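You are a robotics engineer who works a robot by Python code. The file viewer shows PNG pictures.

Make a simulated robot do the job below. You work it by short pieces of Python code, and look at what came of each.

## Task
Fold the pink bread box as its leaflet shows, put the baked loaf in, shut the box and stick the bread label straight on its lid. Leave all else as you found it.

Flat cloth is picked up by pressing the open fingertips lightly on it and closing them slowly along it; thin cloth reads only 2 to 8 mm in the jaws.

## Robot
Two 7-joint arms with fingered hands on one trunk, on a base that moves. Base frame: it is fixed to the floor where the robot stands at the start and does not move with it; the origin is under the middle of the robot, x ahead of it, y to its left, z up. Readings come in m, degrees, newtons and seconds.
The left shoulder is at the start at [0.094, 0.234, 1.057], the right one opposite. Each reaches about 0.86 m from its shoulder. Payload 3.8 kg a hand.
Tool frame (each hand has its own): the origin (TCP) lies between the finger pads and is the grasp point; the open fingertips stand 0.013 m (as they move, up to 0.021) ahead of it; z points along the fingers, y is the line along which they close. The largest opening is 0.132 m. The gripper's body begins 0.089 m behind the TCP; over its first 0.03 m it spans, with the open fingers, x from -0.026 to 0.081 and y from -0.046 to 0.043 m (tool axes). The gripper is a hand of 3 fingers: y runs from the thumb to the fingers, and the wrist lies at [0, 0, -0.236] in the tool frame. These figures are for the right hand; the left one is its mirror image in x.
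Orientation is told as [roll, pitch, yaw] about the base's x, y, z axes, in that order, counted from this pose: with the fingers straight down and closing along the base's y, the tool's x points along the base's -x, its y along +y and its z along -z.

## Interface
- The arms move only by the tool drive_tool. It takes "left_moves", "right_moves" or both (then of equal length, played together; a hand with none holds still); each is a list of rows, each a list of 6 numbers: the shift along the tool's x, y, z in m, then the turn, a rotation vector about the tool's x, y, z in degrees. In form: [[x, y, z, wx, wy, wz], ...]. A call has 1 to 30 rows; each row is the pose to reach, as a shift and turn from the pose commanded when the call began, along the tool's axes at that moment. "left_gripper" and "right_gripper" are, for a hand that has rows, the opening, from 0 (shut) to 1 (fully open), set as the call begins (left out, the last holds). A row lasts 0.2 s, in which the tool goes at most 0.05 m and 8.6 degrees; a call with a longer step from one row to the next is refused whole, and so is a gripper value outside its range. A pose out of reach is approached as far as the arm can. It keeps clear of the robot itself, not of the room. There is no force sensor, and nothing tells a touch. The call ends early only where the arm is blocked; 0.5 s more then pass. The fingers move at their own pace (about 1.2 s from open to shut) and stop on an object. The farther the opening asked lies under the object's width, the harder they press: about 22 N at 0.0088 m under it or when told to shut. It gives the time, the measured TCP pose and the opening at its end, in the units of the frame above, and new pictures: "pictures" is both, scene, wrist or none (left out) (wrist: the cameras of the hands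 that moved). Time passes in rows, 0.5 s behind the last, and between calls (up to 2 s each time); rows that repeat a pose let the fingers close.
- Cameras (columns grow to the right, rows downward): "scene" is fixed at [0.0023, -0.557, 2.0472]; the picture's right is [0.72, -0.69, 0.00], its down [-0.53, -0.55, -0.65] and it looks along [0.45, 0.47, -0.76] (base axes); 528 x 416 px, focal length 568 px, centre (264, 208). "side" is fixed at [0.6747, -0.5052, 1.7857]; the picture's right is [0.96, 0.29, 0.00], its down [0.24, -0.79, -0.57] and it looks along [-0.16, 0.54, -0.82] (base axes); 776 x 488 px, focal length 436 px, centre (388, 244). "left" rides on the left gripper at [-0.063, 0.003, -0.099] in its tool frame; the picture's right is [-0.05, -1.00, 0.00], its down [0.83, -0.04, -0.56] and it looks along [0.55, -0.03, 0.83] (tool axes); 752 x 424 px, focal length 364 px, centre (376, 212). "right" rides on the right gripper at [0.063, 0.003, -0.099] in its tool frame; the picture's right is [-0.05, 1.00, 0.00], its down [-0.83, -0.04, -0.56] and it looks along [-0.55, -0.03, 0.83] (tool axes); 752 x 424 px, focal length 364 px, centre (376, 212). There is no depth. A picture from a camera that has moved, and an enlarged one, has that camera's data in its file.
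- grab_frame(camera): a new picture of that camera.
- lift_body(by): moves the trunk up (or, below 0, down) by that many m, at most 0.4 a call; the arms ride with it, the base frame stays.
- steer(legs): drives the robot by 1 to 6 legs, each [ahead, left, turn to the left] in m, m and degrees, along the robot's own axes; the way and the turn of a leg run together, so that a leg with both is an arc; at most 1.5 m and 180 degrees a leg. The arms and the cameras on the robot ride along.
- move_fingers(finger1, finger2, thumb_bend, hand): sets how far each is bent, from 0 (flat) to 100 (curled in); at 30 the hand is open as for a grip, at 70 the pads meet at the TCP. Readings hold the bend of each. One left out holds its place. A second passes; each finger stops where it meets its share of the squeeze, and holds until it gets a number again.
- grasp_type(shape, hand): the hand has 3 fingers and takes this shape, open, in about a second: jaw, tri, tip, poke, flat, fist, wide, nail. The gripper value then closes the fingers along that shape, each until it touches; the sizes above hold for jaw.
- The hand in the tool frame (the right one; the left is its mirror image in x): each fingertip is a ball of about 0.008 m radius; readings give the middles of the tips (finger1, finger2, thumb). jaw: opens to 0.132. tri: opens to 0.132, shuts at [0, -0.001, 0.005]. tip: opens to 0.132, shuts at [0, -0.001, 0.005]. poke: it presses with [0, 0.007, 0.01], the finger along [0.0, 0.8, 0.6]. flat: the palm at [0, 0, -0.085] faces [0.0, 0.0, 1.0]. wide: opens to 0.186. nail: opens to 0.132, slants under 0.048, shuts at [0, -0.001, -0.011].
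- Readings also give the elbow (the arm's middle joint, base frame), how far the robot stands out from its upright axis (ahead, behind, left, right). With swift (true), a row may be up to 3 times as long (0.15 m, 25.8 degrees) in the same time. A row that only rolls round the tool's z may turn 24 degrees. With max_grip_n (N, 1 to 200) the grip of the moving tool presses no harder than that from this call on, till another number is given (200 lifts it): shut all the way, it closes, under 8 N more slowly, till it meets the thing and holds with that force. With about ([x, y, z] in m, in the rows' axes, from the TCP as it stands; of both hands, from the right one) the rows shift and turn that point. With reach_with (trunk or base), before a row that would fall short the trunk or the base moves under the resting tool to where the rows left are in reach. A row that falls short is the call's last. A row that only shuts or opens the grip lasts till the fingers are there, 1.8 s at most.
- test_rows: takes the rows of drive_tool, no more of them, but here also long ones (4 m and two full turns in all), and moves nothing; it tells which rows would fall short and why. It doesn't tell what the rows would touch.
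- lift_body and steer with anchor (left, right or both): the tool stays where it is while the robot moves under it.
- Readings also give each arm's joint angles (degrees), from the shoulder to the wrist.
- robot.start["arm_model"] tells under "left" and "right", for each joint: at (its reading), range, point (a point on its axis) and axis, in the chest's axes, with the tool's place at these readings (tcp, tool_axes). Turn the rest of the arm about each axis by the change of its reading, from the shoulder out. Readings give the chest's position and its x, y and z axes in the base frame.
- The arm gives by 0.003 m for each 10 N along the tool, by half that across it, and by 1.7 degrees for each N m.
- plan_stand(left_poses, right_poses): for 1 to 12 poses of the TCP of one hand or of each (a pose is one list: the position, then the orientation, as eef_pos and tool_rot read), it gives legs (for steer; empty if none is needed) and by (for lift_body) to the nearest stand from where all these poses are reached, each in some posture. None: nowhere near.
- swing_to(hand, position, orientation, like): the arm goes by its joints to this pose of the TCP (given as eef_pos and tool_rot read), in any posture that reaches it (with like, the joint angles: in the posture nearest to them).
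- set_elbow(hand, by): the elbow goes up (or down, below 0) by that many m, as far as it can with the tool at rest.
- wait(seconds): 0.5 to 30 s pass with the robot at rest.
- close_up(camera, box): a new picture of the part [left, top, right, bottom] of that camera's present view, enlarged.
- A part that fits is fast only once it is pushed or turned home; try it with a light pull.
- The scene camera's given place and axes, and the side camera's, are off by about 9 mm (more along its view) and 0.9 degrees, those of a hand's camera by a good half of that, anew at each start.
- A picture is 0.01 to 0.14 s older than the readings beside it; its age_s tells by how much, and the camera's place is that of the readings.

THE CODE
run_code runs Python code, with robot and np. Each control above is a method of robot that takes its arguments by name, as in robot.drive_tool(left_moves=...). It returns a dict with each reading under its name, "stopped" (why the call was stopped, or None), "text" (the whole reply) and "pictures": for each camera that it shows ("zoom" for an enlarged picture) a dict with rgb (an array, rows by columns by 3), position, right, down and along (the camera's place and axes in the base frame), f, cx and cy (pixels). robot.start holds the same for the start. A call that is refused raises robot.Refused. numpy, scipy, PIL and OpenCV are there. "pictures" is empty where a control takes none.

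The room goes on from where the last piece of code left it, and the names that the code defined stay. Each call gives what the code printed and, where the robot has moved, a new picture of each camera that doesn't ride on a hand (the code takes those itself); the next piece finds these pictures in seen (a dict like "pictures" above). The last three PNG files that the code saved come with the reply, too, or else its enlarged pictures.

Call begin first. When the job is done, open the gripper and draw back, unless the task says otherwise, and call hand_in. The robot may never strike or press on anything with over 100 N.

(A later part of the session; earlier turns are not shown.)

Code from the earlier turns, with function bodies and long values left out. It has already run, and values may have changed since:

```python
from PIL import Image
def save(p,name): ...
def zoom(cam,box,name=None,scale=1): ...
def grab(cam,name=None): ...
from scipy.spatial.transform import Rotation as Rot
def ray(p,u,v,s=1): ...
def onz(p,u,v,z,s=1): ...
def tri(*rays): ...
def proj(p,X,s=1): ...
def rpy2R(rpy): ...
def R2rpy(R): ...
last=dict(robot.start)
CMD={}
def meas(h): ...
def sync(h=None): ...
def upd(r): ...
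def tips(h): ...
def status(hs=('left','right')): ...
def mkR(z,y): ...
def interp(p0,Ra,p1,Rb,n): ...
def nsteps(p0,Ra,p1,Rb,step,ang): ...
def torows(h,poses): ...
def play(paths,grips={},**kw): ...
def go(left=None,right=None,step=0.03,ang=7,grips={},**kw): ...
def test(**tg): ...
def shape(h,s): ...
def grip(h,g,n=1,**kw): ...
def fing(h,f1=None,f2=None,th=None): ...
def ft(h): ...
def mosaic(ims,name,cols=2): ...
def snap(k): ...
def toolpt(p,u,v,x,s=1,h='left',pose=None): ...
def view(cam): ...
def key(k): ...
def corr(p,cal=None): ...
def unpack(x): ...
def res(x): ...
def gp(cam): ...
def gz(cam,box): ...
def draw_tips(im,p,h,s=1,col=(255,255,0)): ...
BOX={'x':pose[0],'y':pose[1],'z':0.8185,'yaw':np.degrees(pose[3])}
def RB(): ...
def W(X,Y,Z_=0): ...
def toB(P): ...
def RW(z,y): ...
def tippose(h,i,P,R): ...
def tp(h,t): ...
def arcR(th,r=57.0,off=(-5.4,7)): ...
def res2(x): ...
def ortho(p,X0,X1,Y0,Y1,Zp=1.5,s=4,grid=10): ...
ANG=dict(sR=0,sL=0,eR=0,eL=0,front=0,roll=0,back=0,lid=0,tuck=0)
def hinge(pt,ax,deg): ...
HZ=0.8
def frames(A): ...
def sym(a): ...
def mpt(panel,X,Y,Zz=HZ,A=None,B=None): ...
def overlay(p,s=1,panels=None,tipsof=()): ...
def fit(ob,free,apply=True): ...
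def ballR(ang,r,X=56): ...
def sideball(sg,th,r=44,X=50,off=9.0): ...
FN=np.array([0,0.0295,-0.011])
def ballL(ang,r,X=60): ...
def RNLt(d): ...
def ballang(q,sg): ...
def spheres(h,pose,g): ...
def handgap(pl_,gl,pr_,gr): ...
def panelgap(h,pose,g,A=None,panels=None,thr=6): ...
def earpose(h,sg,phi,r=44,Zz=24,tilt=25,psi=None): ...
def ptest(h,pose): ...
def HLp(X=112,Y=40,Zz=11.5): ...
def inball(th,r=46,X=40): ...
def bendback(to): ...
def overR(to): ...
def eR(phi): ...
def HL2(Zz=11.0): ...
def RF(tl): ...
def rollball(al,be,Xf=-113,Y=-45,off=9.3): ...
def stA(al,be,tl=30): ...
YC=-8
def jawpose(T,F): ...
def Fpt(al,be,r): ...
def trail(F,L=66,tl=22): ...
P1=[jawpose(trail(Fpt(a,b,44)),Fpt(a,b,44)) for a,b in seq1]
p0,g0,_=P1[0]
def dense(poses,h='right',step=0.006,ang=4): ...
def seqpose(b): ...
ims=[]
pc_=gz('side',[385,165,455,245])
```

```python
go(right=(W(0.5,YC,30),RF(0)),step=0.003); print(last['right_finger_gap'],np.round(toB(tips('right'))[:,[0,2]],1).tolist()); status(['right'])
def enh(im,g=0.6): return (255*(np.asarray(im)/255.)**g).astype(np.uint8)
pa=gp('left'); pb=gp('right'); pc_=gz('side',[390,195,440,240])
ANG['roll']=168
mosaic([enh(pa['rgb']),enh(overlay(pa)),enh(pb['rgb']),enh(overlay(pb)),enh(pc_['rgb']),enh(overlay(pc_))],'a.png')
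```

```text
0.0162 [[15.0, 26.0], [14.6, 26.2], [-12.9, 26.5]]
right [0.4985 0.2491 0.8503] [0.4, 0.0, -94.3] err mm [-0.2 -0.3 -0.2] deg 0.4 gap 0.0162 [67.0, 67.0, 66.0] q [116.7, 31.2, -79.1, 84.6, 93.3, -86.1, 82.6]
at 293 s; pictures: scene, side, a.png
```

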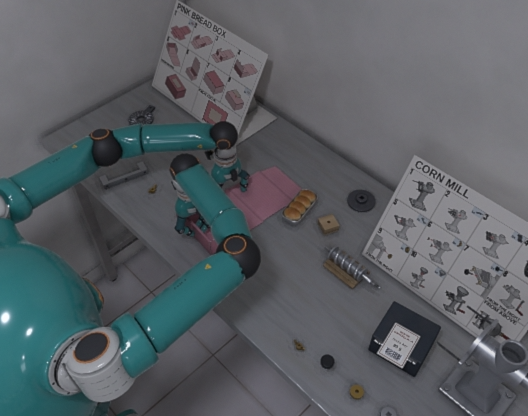

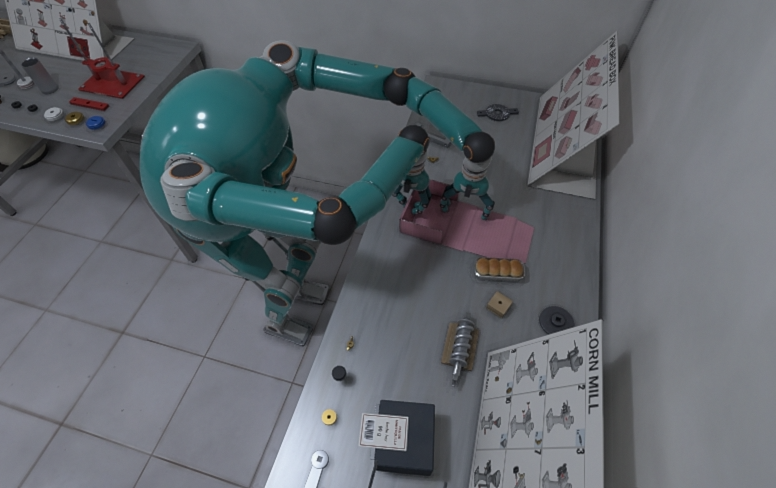

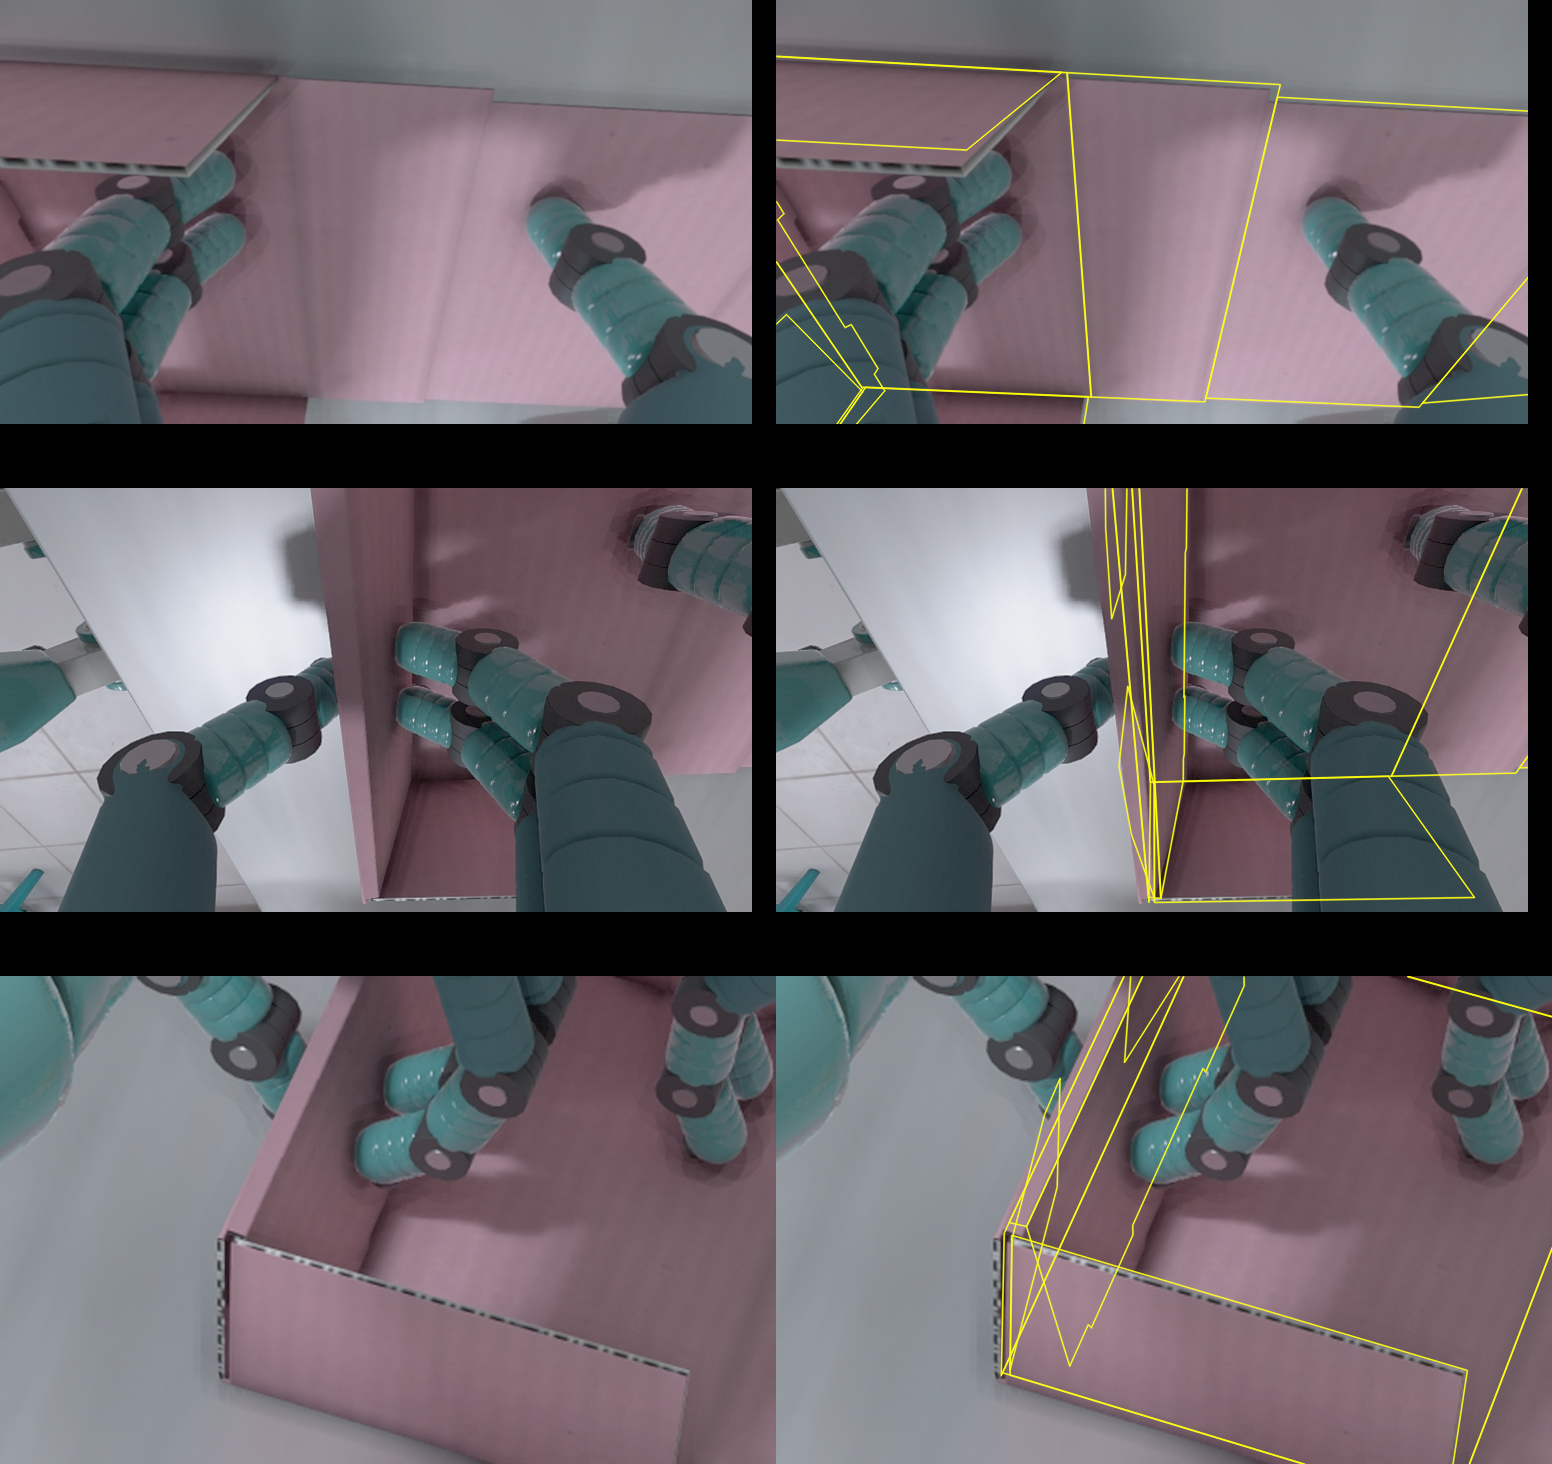

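```python
BOX['x']-=0.001
def rep(): print(last['right_finger_gap'],last['right_bend'],np.round(toB(tips('right'))[:,[0,2]],1).tolist(),np.round((meas('right')[0]-CMD['right'][0])*1000,1))
play({'right':[(W(5,YC,30),RF(0))]*2},{'right':0.19}); rep()
play({'right':dense([(W(8,YC,18.5),RF(0))],step=0.003)},{'right':0.225}); rep()
play({'right':dense([(W(5.5,YC,18.5),RF(0))],step=0.003)},{'right':0.18}); rep()
ims=[enh(gz('right',[270,0,520,300])['rgb'])]
play({'right':[(W(3.5,YC,18.5),RF(0))]*4},{'right':0.0},max_grip_n=15); rep()
ims+=[enh(gz('right',[270,0,520,300])['rgb'])]
play({'right':[(W(1.5,YC,18.5),RF(0))]*4},{'right':0.0},max_grip_n=25); rep()
ims+=[enh(gz('right',[270,0,520,300])['rgb']),enh(gz('side',[390,195,440,240])['rgb'])]
mosaic(ims,'a.png')
```

```text
0.0227 [64.0, 64.0, 64.0] [[23.0, 26.7], [23.0, 26.3], [-13.3, 27.0]] [0.  0.1 0.7]
0.0304 [61.0, 60.0, 61.0] [[32.2, 15.3], [32.8, 13.9], [-14.3, 15.4]] [0.6 0.9 1.1]
0.0261 [64.0, 65.0, 63.0] [[24.3, 14.8], [23.4, 16.4], [-11.4, 16.7]] [-0.1 -0.3  0.3]
0.02 [66.0, 66.0, 65.0] [[18.3, 14.0], [18.6, 14.4], [-11.6, 16.5]] [-0.2 -0.4  0.2]
0.0141 [70.0, 70.0, 67.0] [[10.8, 14.6], [11.0, 14.8], [-7.6, 16.9]] [-0.1 -1.7 -0.9]
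at 298 s; pictures: scene, side, a.png
```

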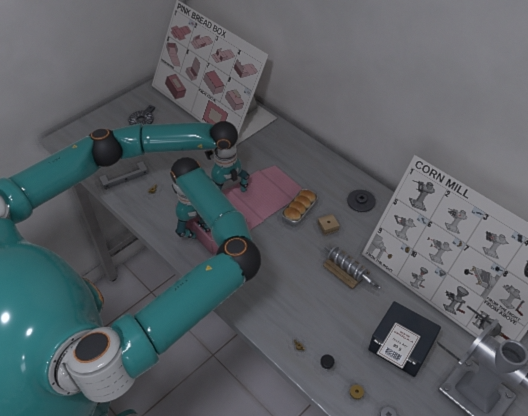

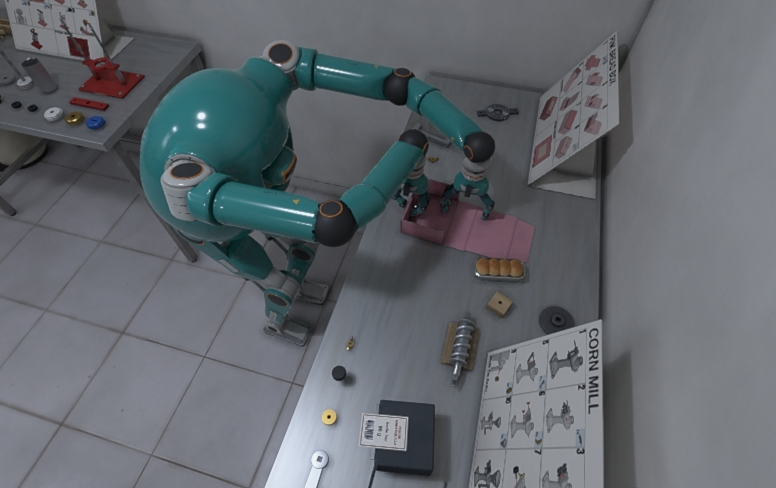

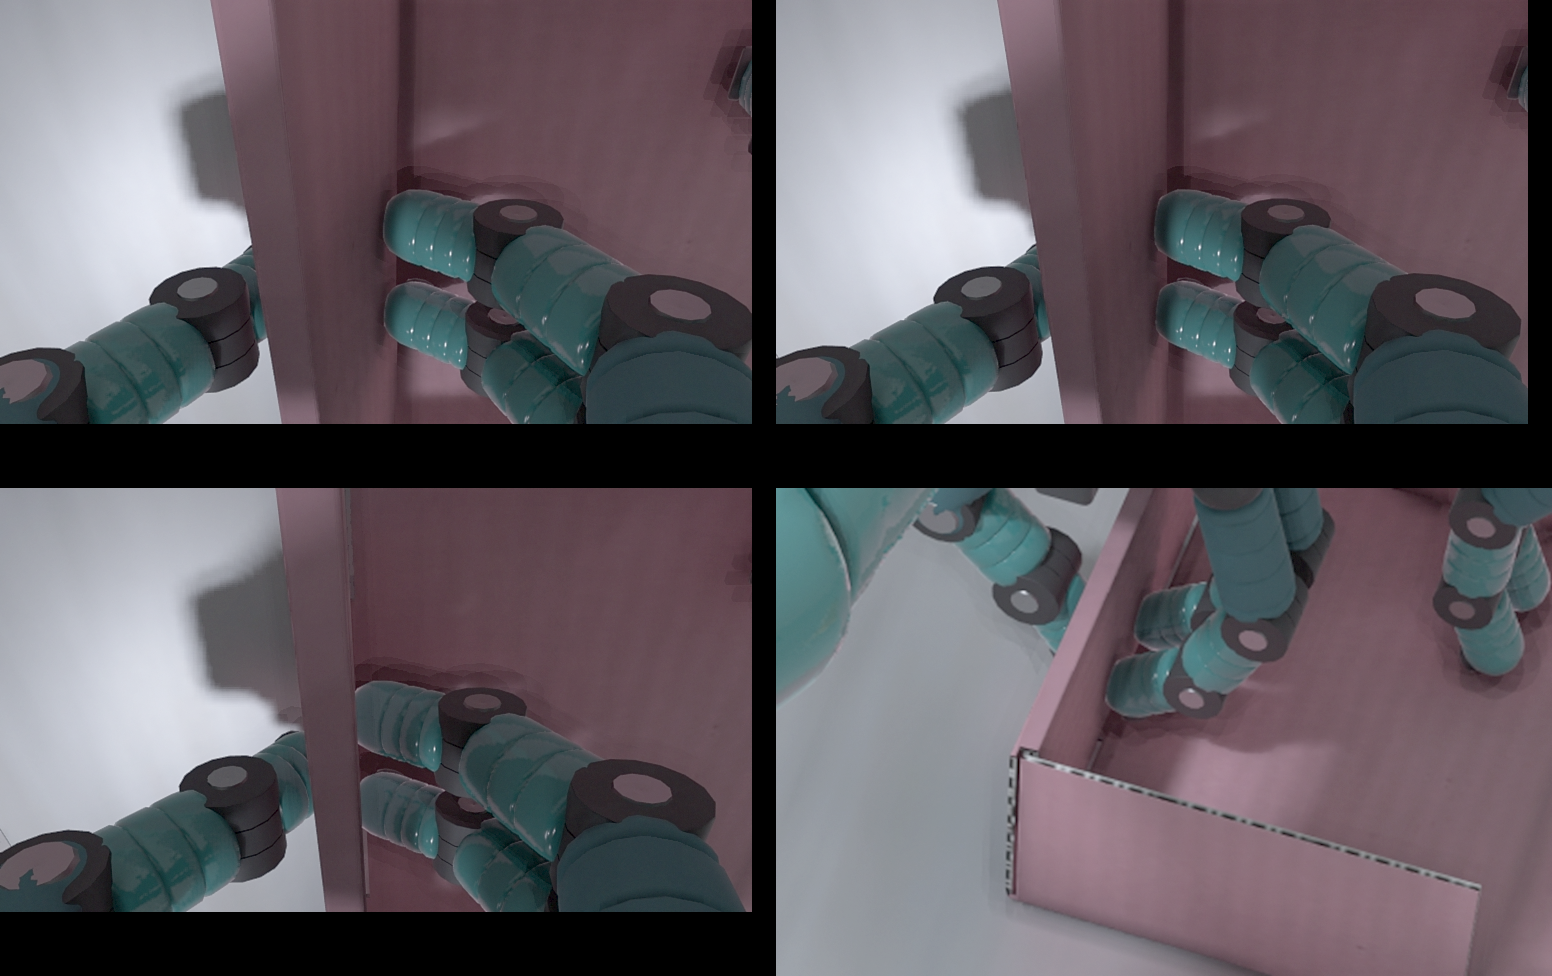

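```python
play({'right':[CMD['right']]*2},{'right':0.15}); rep()
play({'right':[CMD['right']]*2},{'right':0.3}); rep()
go(right=(W(1.5,YC,100),RF(0)),step=0.015,max_grip_n=200)
go(right=(W(10,-80,130),RW([0,0.15,-1],[1,0,0])),grips={'right':1.0})
pb=gp('right'); pc_=gz('side',[385,165,465,250]); pd=gz('scene',[150,170,250,270])
ANG.update(front=90,roll=180,sR=90,sL=90,eL=90,eR=90)
mosaic([enh(pb['rgb']),overlay(pb),enh(pc_['rgb']),overlay(pc_)],'a.png')
```

```text
0.0177 [69.0, 69.0, 65.0] [[13.0, 15.2], [14.1, 16.1], [-10.4, 17.3]] [ 0.6 -0.4 -0.1]
0.0392 [58.0, 58.0, 58.0] [[30.1, 13.0], [29.6, 13.8], [-26.3, 14.9]] [ 0.6 -0.3 -0.1]
at 303 s; pictures: scene, side, a.png
```

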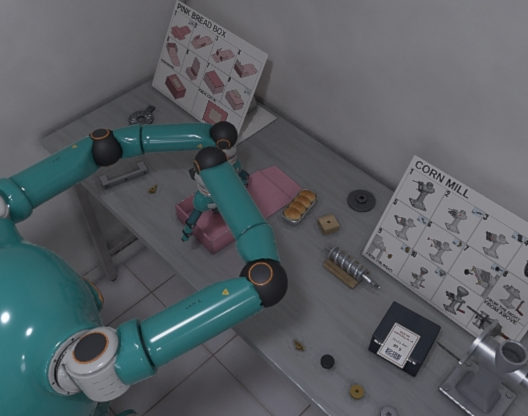

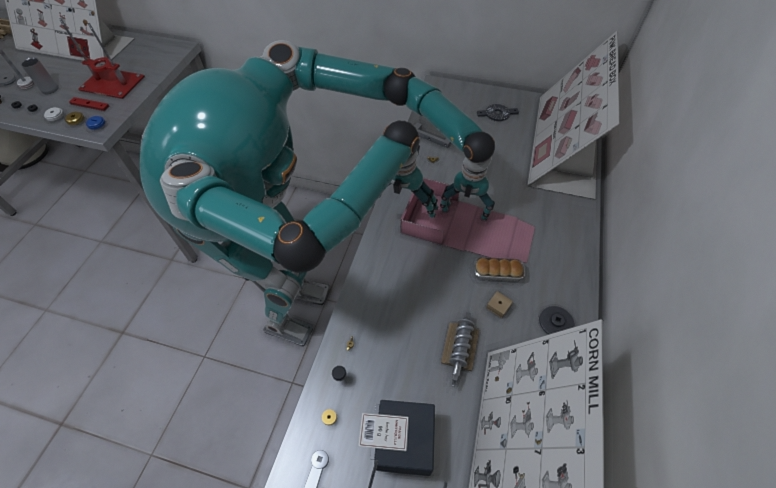

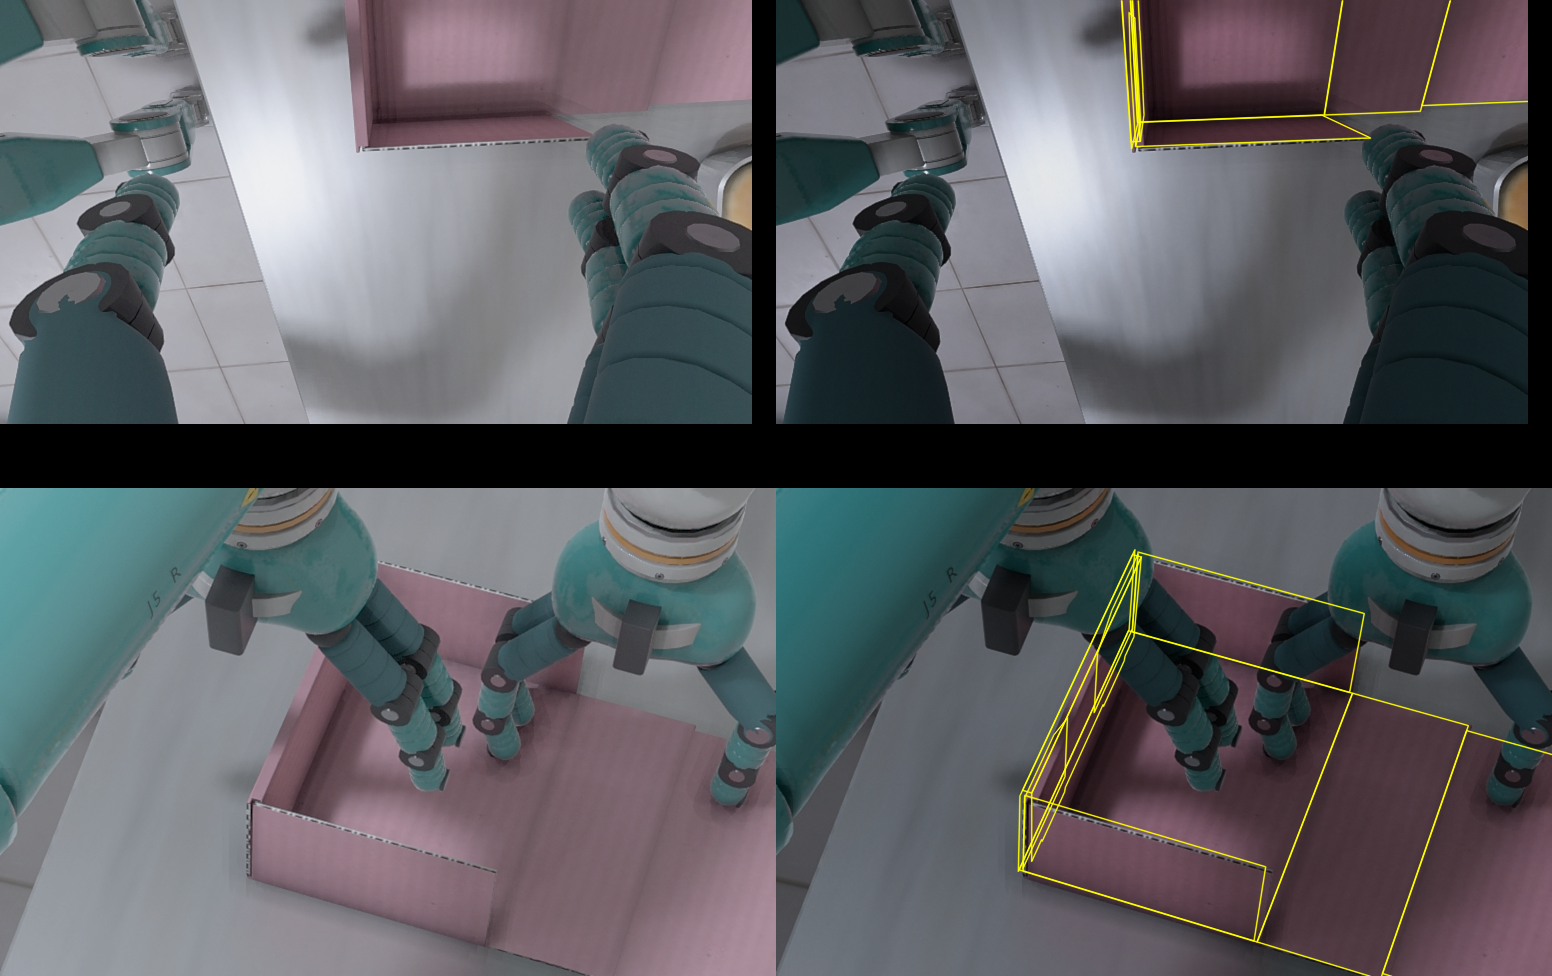

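```python
cp=CMD['left'][0]; go(left=(cp+[0,0,0.02],None),step=0.005); go(left=(cp+[0,0,0.10],None),step=0.02)
go(left=(W(110,110,150),RW([0,-0.15,-1],[-1,0,0])),grips={'left':1.0})
go(right=(W(-10,-130,150),None))
pa=gp('left'); pc_=gz('side',[385,165,545,275])
Image.fromarray(overlay(pa,1.5)).save('a.png'); Image.fromarray(overlay(pc_,1.5)).save('b.png')
Image.fromarray(enh(gz('left',[170,60,370,260])['rgb'])).save('c.png')
```

```text
at 308 s; pictures: scene, side, a.png, b.png, c.png
```

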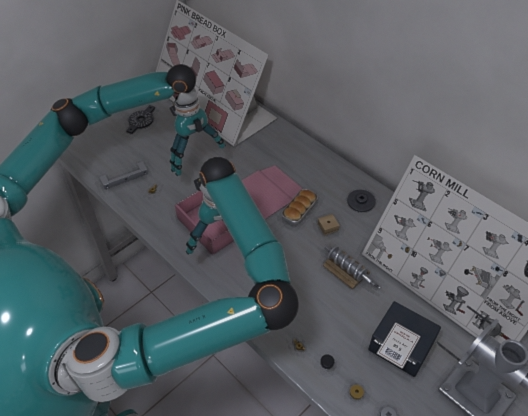

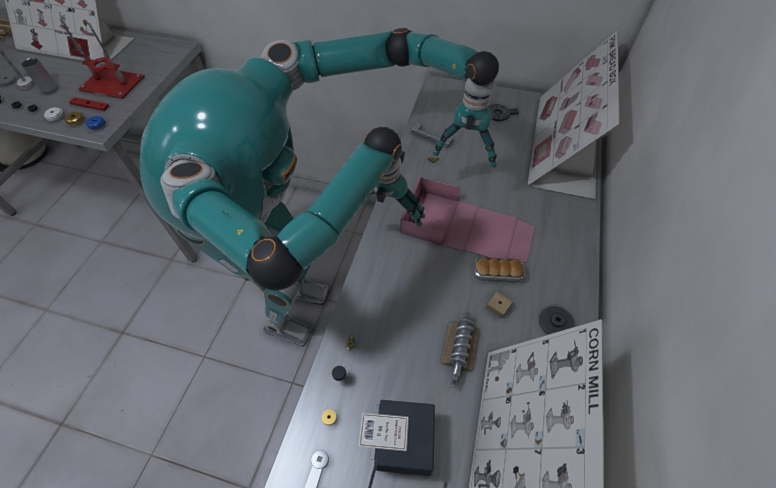

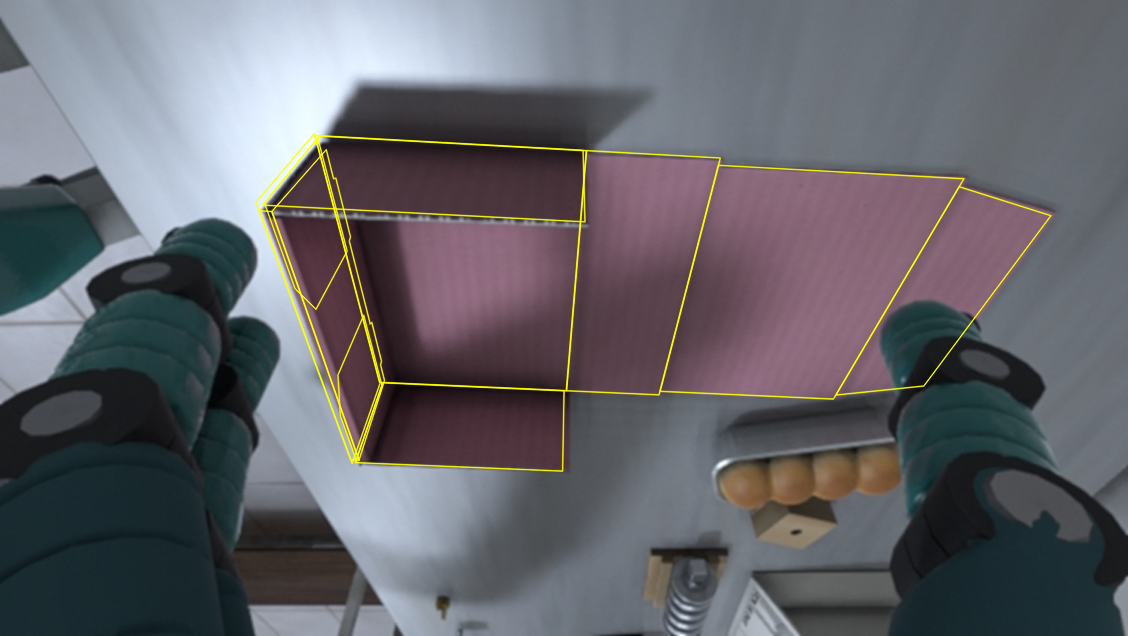

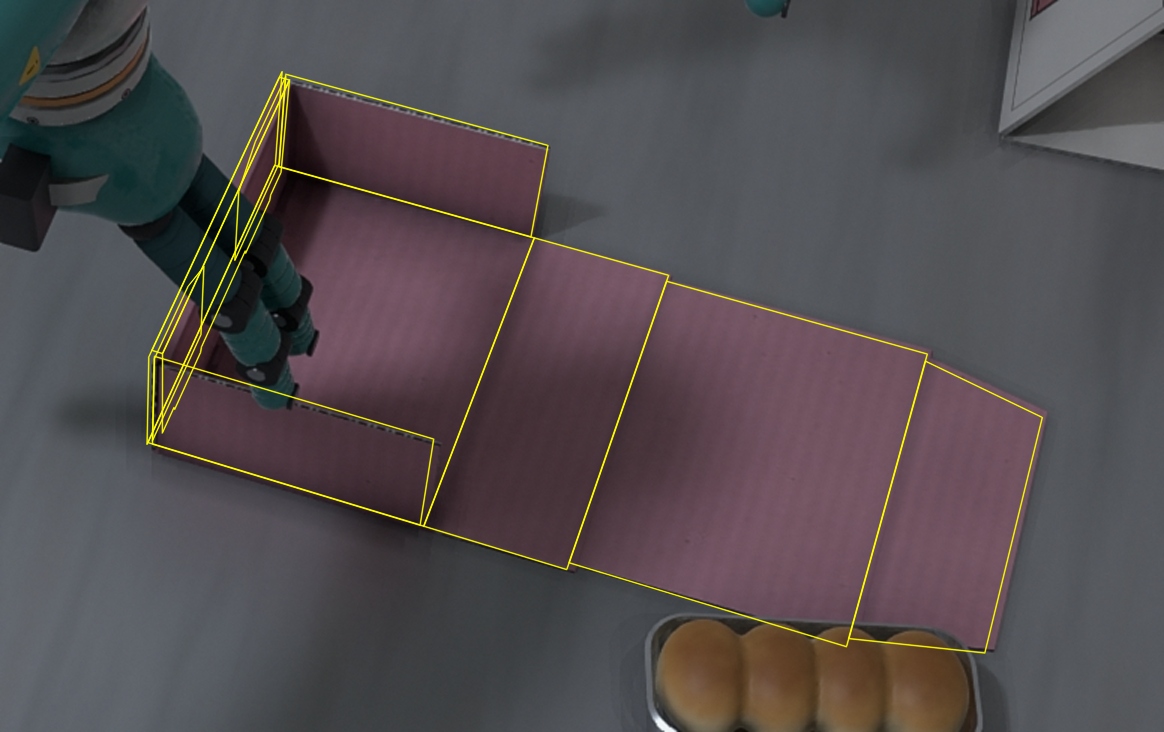

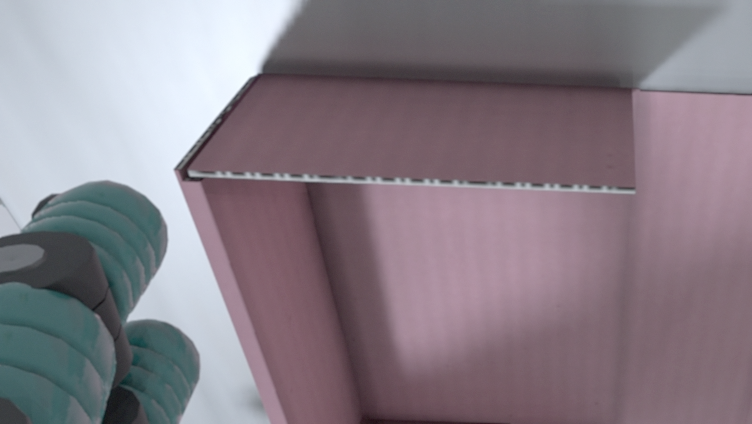

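```python
s=1.5
fit([(pa,('tuck',337,61.3),(1053/s,215/s)),(pa,('back',174,81),(721/s,158/s)),(pa,('sL',113,139.6),(587/s,225/s)),(pa,('sL',-2,139.6),(271/s,212/s)),(pa,('back',174,-81),(660/s,394/s)),
(pc_,('tuck',337,61.3),(1047/s,413/s)),(pc_,('tuck',337,-61.3),(994/s,650/s)),(pc_,('back',174,-81),(573/s,570/s)),(pc_,('sR',113,-139.6),(441/s,444/s)),(pc_,('sL',113,139.6),(549/s,147/s)),(pc_,('sR',-2,-139.6),(160/s,363/s))],['x','y','yaw','sL','sR'])
B0=dict(BOX); BOX.update(x=0.478,y=0.256,yaw=0)
def RyB(d): return RB()@Rot.from_euler('y',d,degrees=True).as_matrix()@RB().T
def hookpose(al,lidang=0,Yb=68,Xf=200,tl=38,k=0.6):
    P=mpt('lid',Xf,Yb,HZ-9.5,A=dict(ANG,back=al,lid=lidang))
    return tippose('left',FN,P,RyB(-k*al)@RNLt(tl))
PIN=lambda: (W(-1.7,-15,38),RF(0))
for al in [15,20,30,45,60,75,90]:
    hp=hookpose(al,k=0.75); print(al,handgap(hp,'nail',PIN(),0.05),panelgap('left',hp,'nail',dict(ANG,back=al),thr=12))
test(left=[hookpose(al,k=0.75) for al in [15,20,30,45,60,75,90]])
BOX.update(B0)
```

```text
{'x': 499.3, 'y': 255.6, 'yaw': -3.7, 'sL': 90.8, 'sR': 89.4} res mm [ 1.1 -1.1  0.6 -0.   0.   0.1 -1.3 -0.1  1.9  0.7 -0.6  0.9 -0.9  0.5 -0.   0.5 -0.7 -0.3  0.   0.6 -0.6 -0.2]
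15 (121.8, 'th2', 'f12') {'back': (7.2, 'f20'), 'lid': (-0.6, 'f20'), 'table': (-4.4, 'f21')}
20 (115.8, 'th2', 'f12') {'back': (7.1, 'f20'), 'lid': (-0.8, 'f20'), 'table': (2.3, 'f21')}
30 (103.1, 'th2', 'f12') {'back': (6.9, 'f20'), 'lid': (-1.4, 'f20')}
45 (77.3, 'body', 'cam') {'back': (6.6, 'f20'), 'lid': (-2.1, 'f20')}
60 (46.6, 'body', 'cam') {'back': (6.5, 'f20'), 'lid': (-2.9, 'f20')}
75 (19.3, 'body', 'cam') {'back': (6.4, 'f20'), 'lid': (-3.7, 'f20')}
90 (2.0, 'body', 'cam') {'back': (6.2, 'f20'), 'lid': (-4.4, 'f20'), 'sL': (8.0, 'f20')}
every row is in reach
left fingertips at the last pose, as now bent (base frame): [[0.643, 0.349, 0.902], [0.634, 0.349, 0.879], [0.553, 0.232, 0.926]]
at 308 s; pictures: scene, side
```

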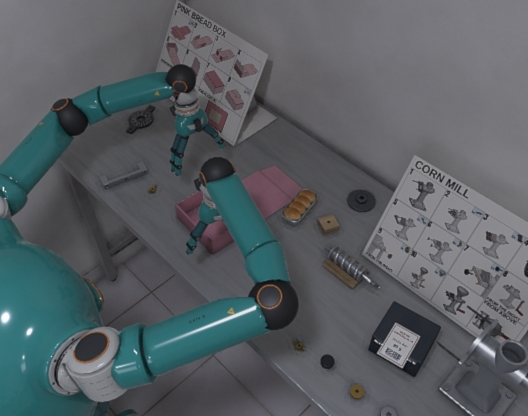

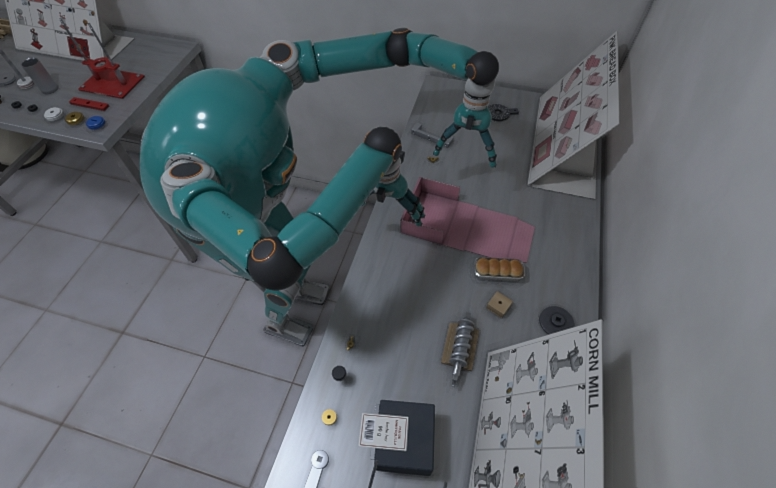

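```python
go(right=(W(-10,-110,150),RW([0,0,-1],[0,1,0])),grips={'right':0.25})
def PIN(Zz=36,pitch=0): return (W(-1.7,-10,Zz),RyB(-pitch)@RW([0,0,-1],[-1,0,0]))
go(right=PIN(110)); go(right=PIN(),step=0.012); rep()
grip('right',0,4,max_grip_n=15); rep()
go(right=PIN(48,4),step=0.003,ang=1.5); go(right=PIN(56,10),step=0.003,ang=1.5); rep()
pa=gp('left'); pc_=gz('side',[385,145,545,275])
Image.fromarray(overlay(pa,1.5)).save('a.png'); Image.fromarray(overlay(pc_,1.5)).save('b.png')
```

```text
0.0336 [60.0, 60.0, 60.0] [[-26.6, 30.1], [-26.0, 29.7], [23.2, 31.5]] [-0.8  0.3 -0.7]
0.0015 [69.0, 69.0, 70.0] [[-11.4, 30.3], [-11.9, 29.6], [7.4, 31.9]] [-0.9 -0.1 -0.7]
0.0015 [70.0, 69.0, 70.0] [[-11.3, 49.5], [-11.6, 48.7], [7.0, 54.3]] [-1.9 -1.9 -0.1]
at 321 s; pictures: scene, side, a.png, b.png
```

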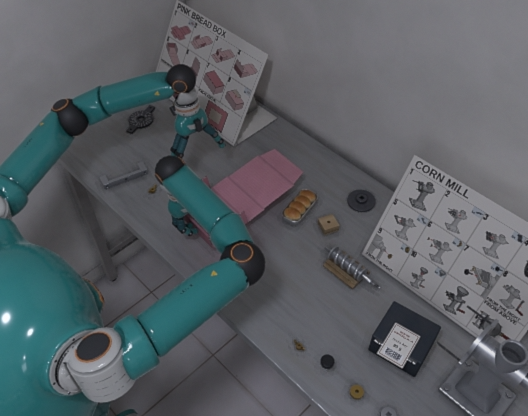

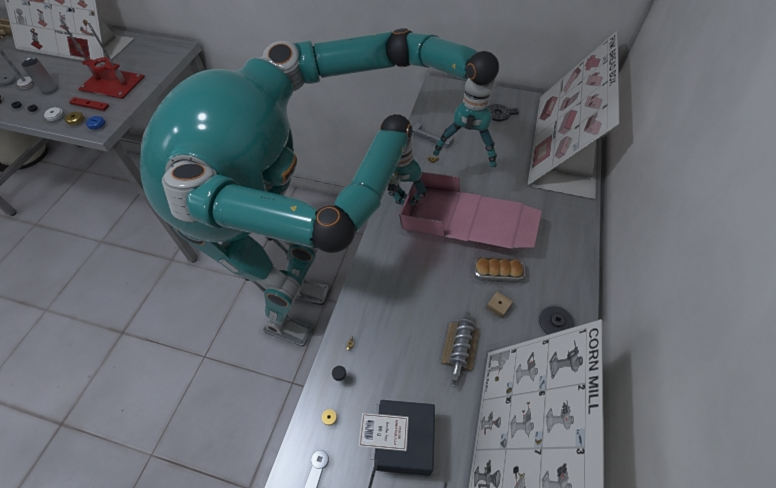

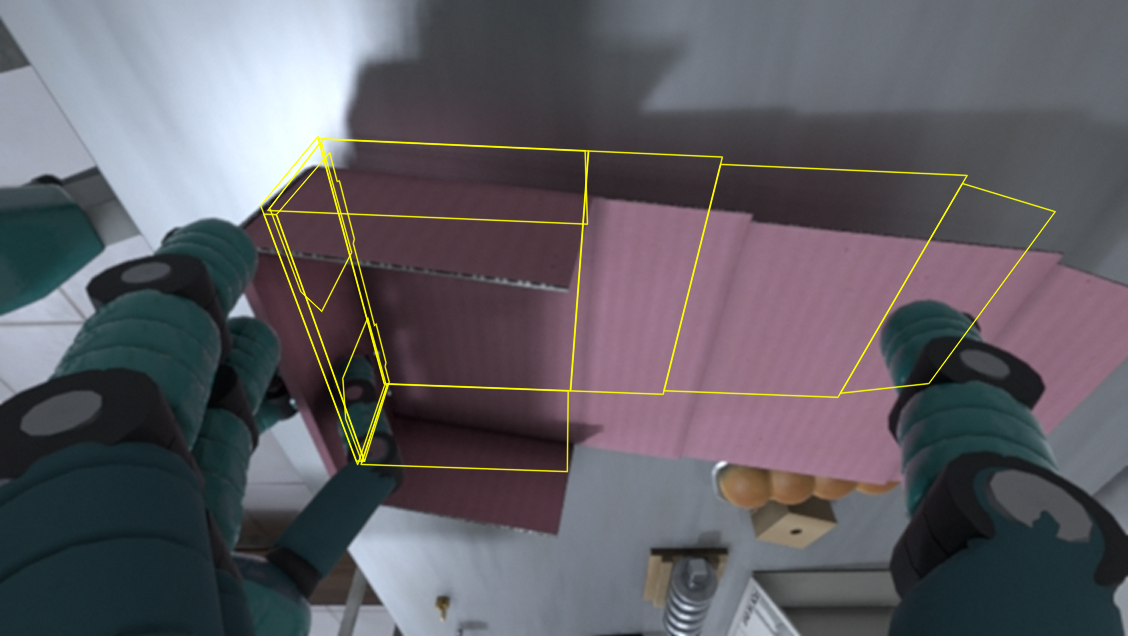

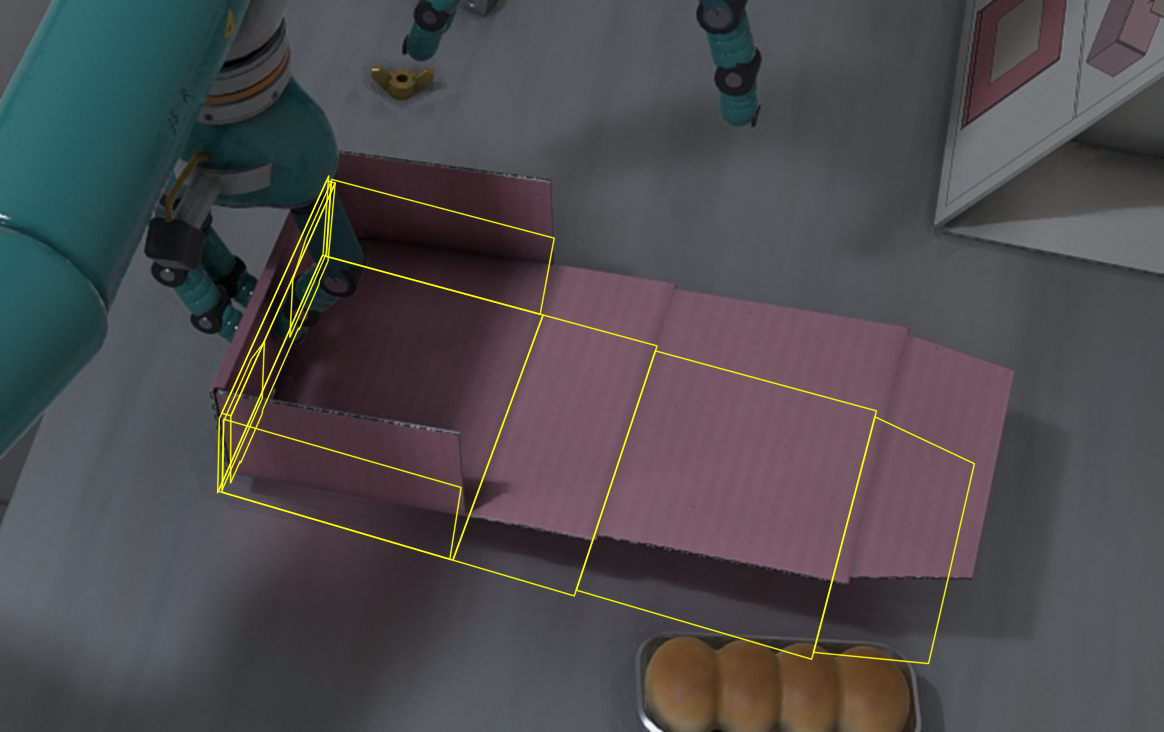

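```python
for a_,b_ in (((753,214),(674,284)),((1061,254),(908,327)),((571,290),(551,181))):
    P,e=tri(ray(pa,*a_,1.5),ray(pc_,*b_,1.5)); print(toB(P),e)
BOX.update(x=0.478,y=0.256,yaw=0)
go(right=PIN(52,9),step=0.004,ang=1.5); rep()
shape('left','nail')
Rh=RyB(-10)@RNLt(38)
go(left=tippose('left',FN,W(203,135,90),Rh),grips={'left':0.33})
go(left=tippose('left',FN,W(203,125,26),Rh),step=0.015); status(['left']); print(toB(tips('left')))
pa=gp('left'); pc_=gz('side',[385,145,545,275])
Image.fromarray(overlay(pa,1.5)).save('a.png'); Image.fromarray(overlay(pc_,1.5)).save('b.png')
```

```text
[175.1986  81.0226  48.8237] [0.0006359043789139912, 0.0006359043789139226]
[285.8877  78.8211  63.6881] [6.711938608707857e-05, 6.711938608710206e-05]
[106.8122  80.0226  97.5887] [0.0003810977477645798, 0.0003810977477645039]
0.0015 [70.0, 69.0, 70.0] [[-8.7, 44.9], [-9.0, 44.2], [9.6, 49.6]] [ 0.9  0.  -0.7]
left [0.6793 0.3513 0.8545] [-37.9, -10.0, 0.1] err mm [-0.1  0.3 -1.3] deg 0.2 gap 0.042 [61.0, 61.0, 42.0] q [88.6, 50.9, -43.3, 60.7, -79.0, 74.5, -71.8]
[[214.5183 125.4371  26.6905]
 [192.093  125.7751  22.5671]
 [196.9348  78.1058  62.3816]]
at 328 s; pictures: scene, side, a.png, b.png
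```

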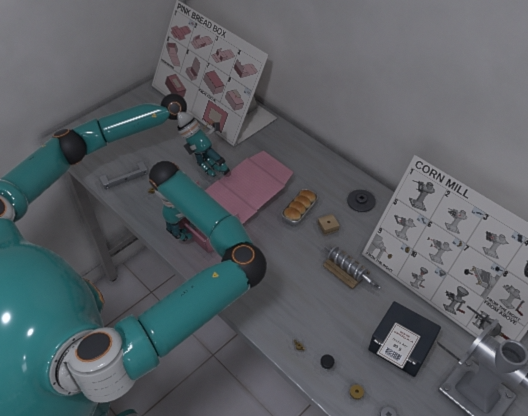

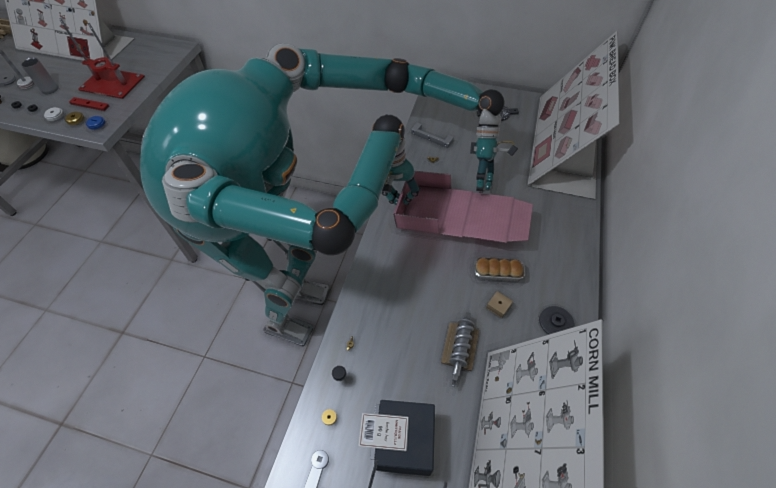

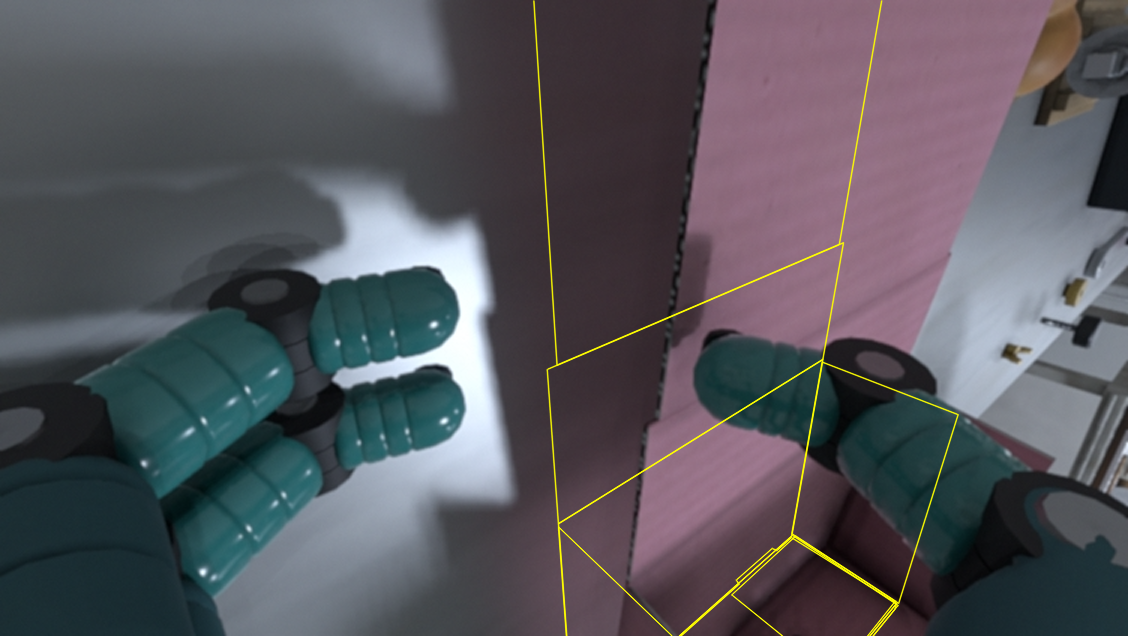

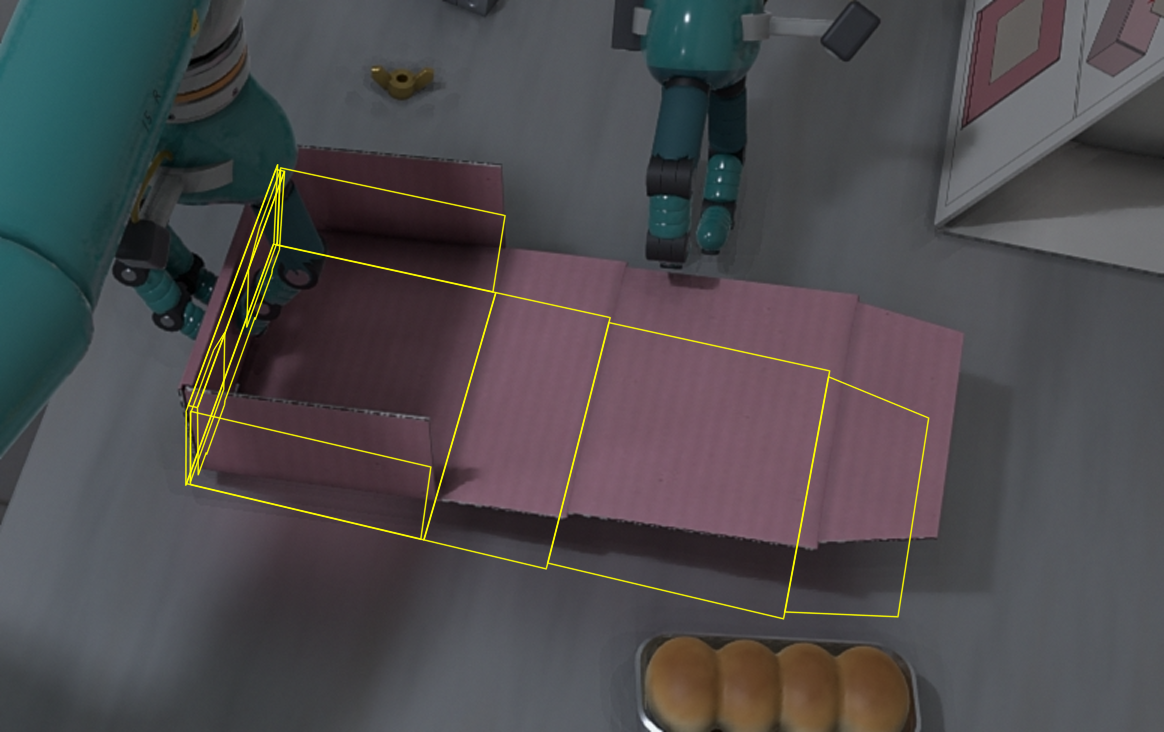

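```python
go(left=tippose('left',FN,W(203,67,26),Rh),step=0.008)
def hk(al,la=0): return hookpose(al,la,Yb=67,Xf=202,k=0.8)
go(left=hk(23),right=PIN(35,0),step=0.003,ang=1.2); status(); print(toB(tips('left')))
ANG['back']=23; ims=[overlay(gp('left')),overlay(gz('side',[385,145,545,275]))]
for al in (60,90): print(handgap(hk(al),'nail',PIN(35),0.03),panelgap('left',hk(al),'nail',dict(ANG,back=al),thr=10))
play({'left':[hk(al) for al in range(26,66,3)]})
ANG['back']=65; ims+=[overlay(gp('left')),overlay(gz('side',[385,145,545,275]))]; status()
mosaic(ims,'a.png')
```

```text
left [0.6746 0.2939 0.8548] [-38.1, -18.1, 0.1] err mm [ 0.8  0.9 -1. ] deg 0.3 gap 0.0421 [60.0, 61.0, 42.0] q [86.4, 50.4, -44.9, 73.6, -86.4, 63.7, -63.5]
right [0.4755 0.2455 0.8564] [0.0, 0.0, 89.7] err mm [-0.8 -0.5  0.9] deg 0.3 gap 0.0014 [69.0, 69.0, 69.0] q [111.3, 31.5, -70.2, 90.8, 88.1, -93.5, -97.0]
[[211.0235  67.9335  28.3146]
 [189.1284  68.3442  21.5902]
 [188.2609  20.7992  61.836 ]]
(49.4, 'th2', 'body') {'back': (8.4, 'f20'), 'lid': (-2.3, 'f20')}
(7.5, 'th1', 'th2') {'back': (8.3, 'f20'), 'lid': (-3.5, 'f20')}
left [0.6313 0.2927 0.9033] [-37.9, -52.0, 0.0] err mm [ 0.7 -0.3  0.9] deg 0.1 gap 0.0426 [60.0, 61.0, 43.0] q [70.9, 63.0, -40.3, 109.6, -120.5, 39.7, -47.0]
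right [0.4755 0.2453 0.8565] [-0.3, 0.0, 89.9] err mm [-0.8 -0.7  1. ] deg 0.3 gap 0.0012 [69.0, 68.0, 70.0] q [111.3, 31.6, -70.2, 91.0, 88.0, -93.4, -96.9]
at 335 s; pictures: scene, side, a.png
```

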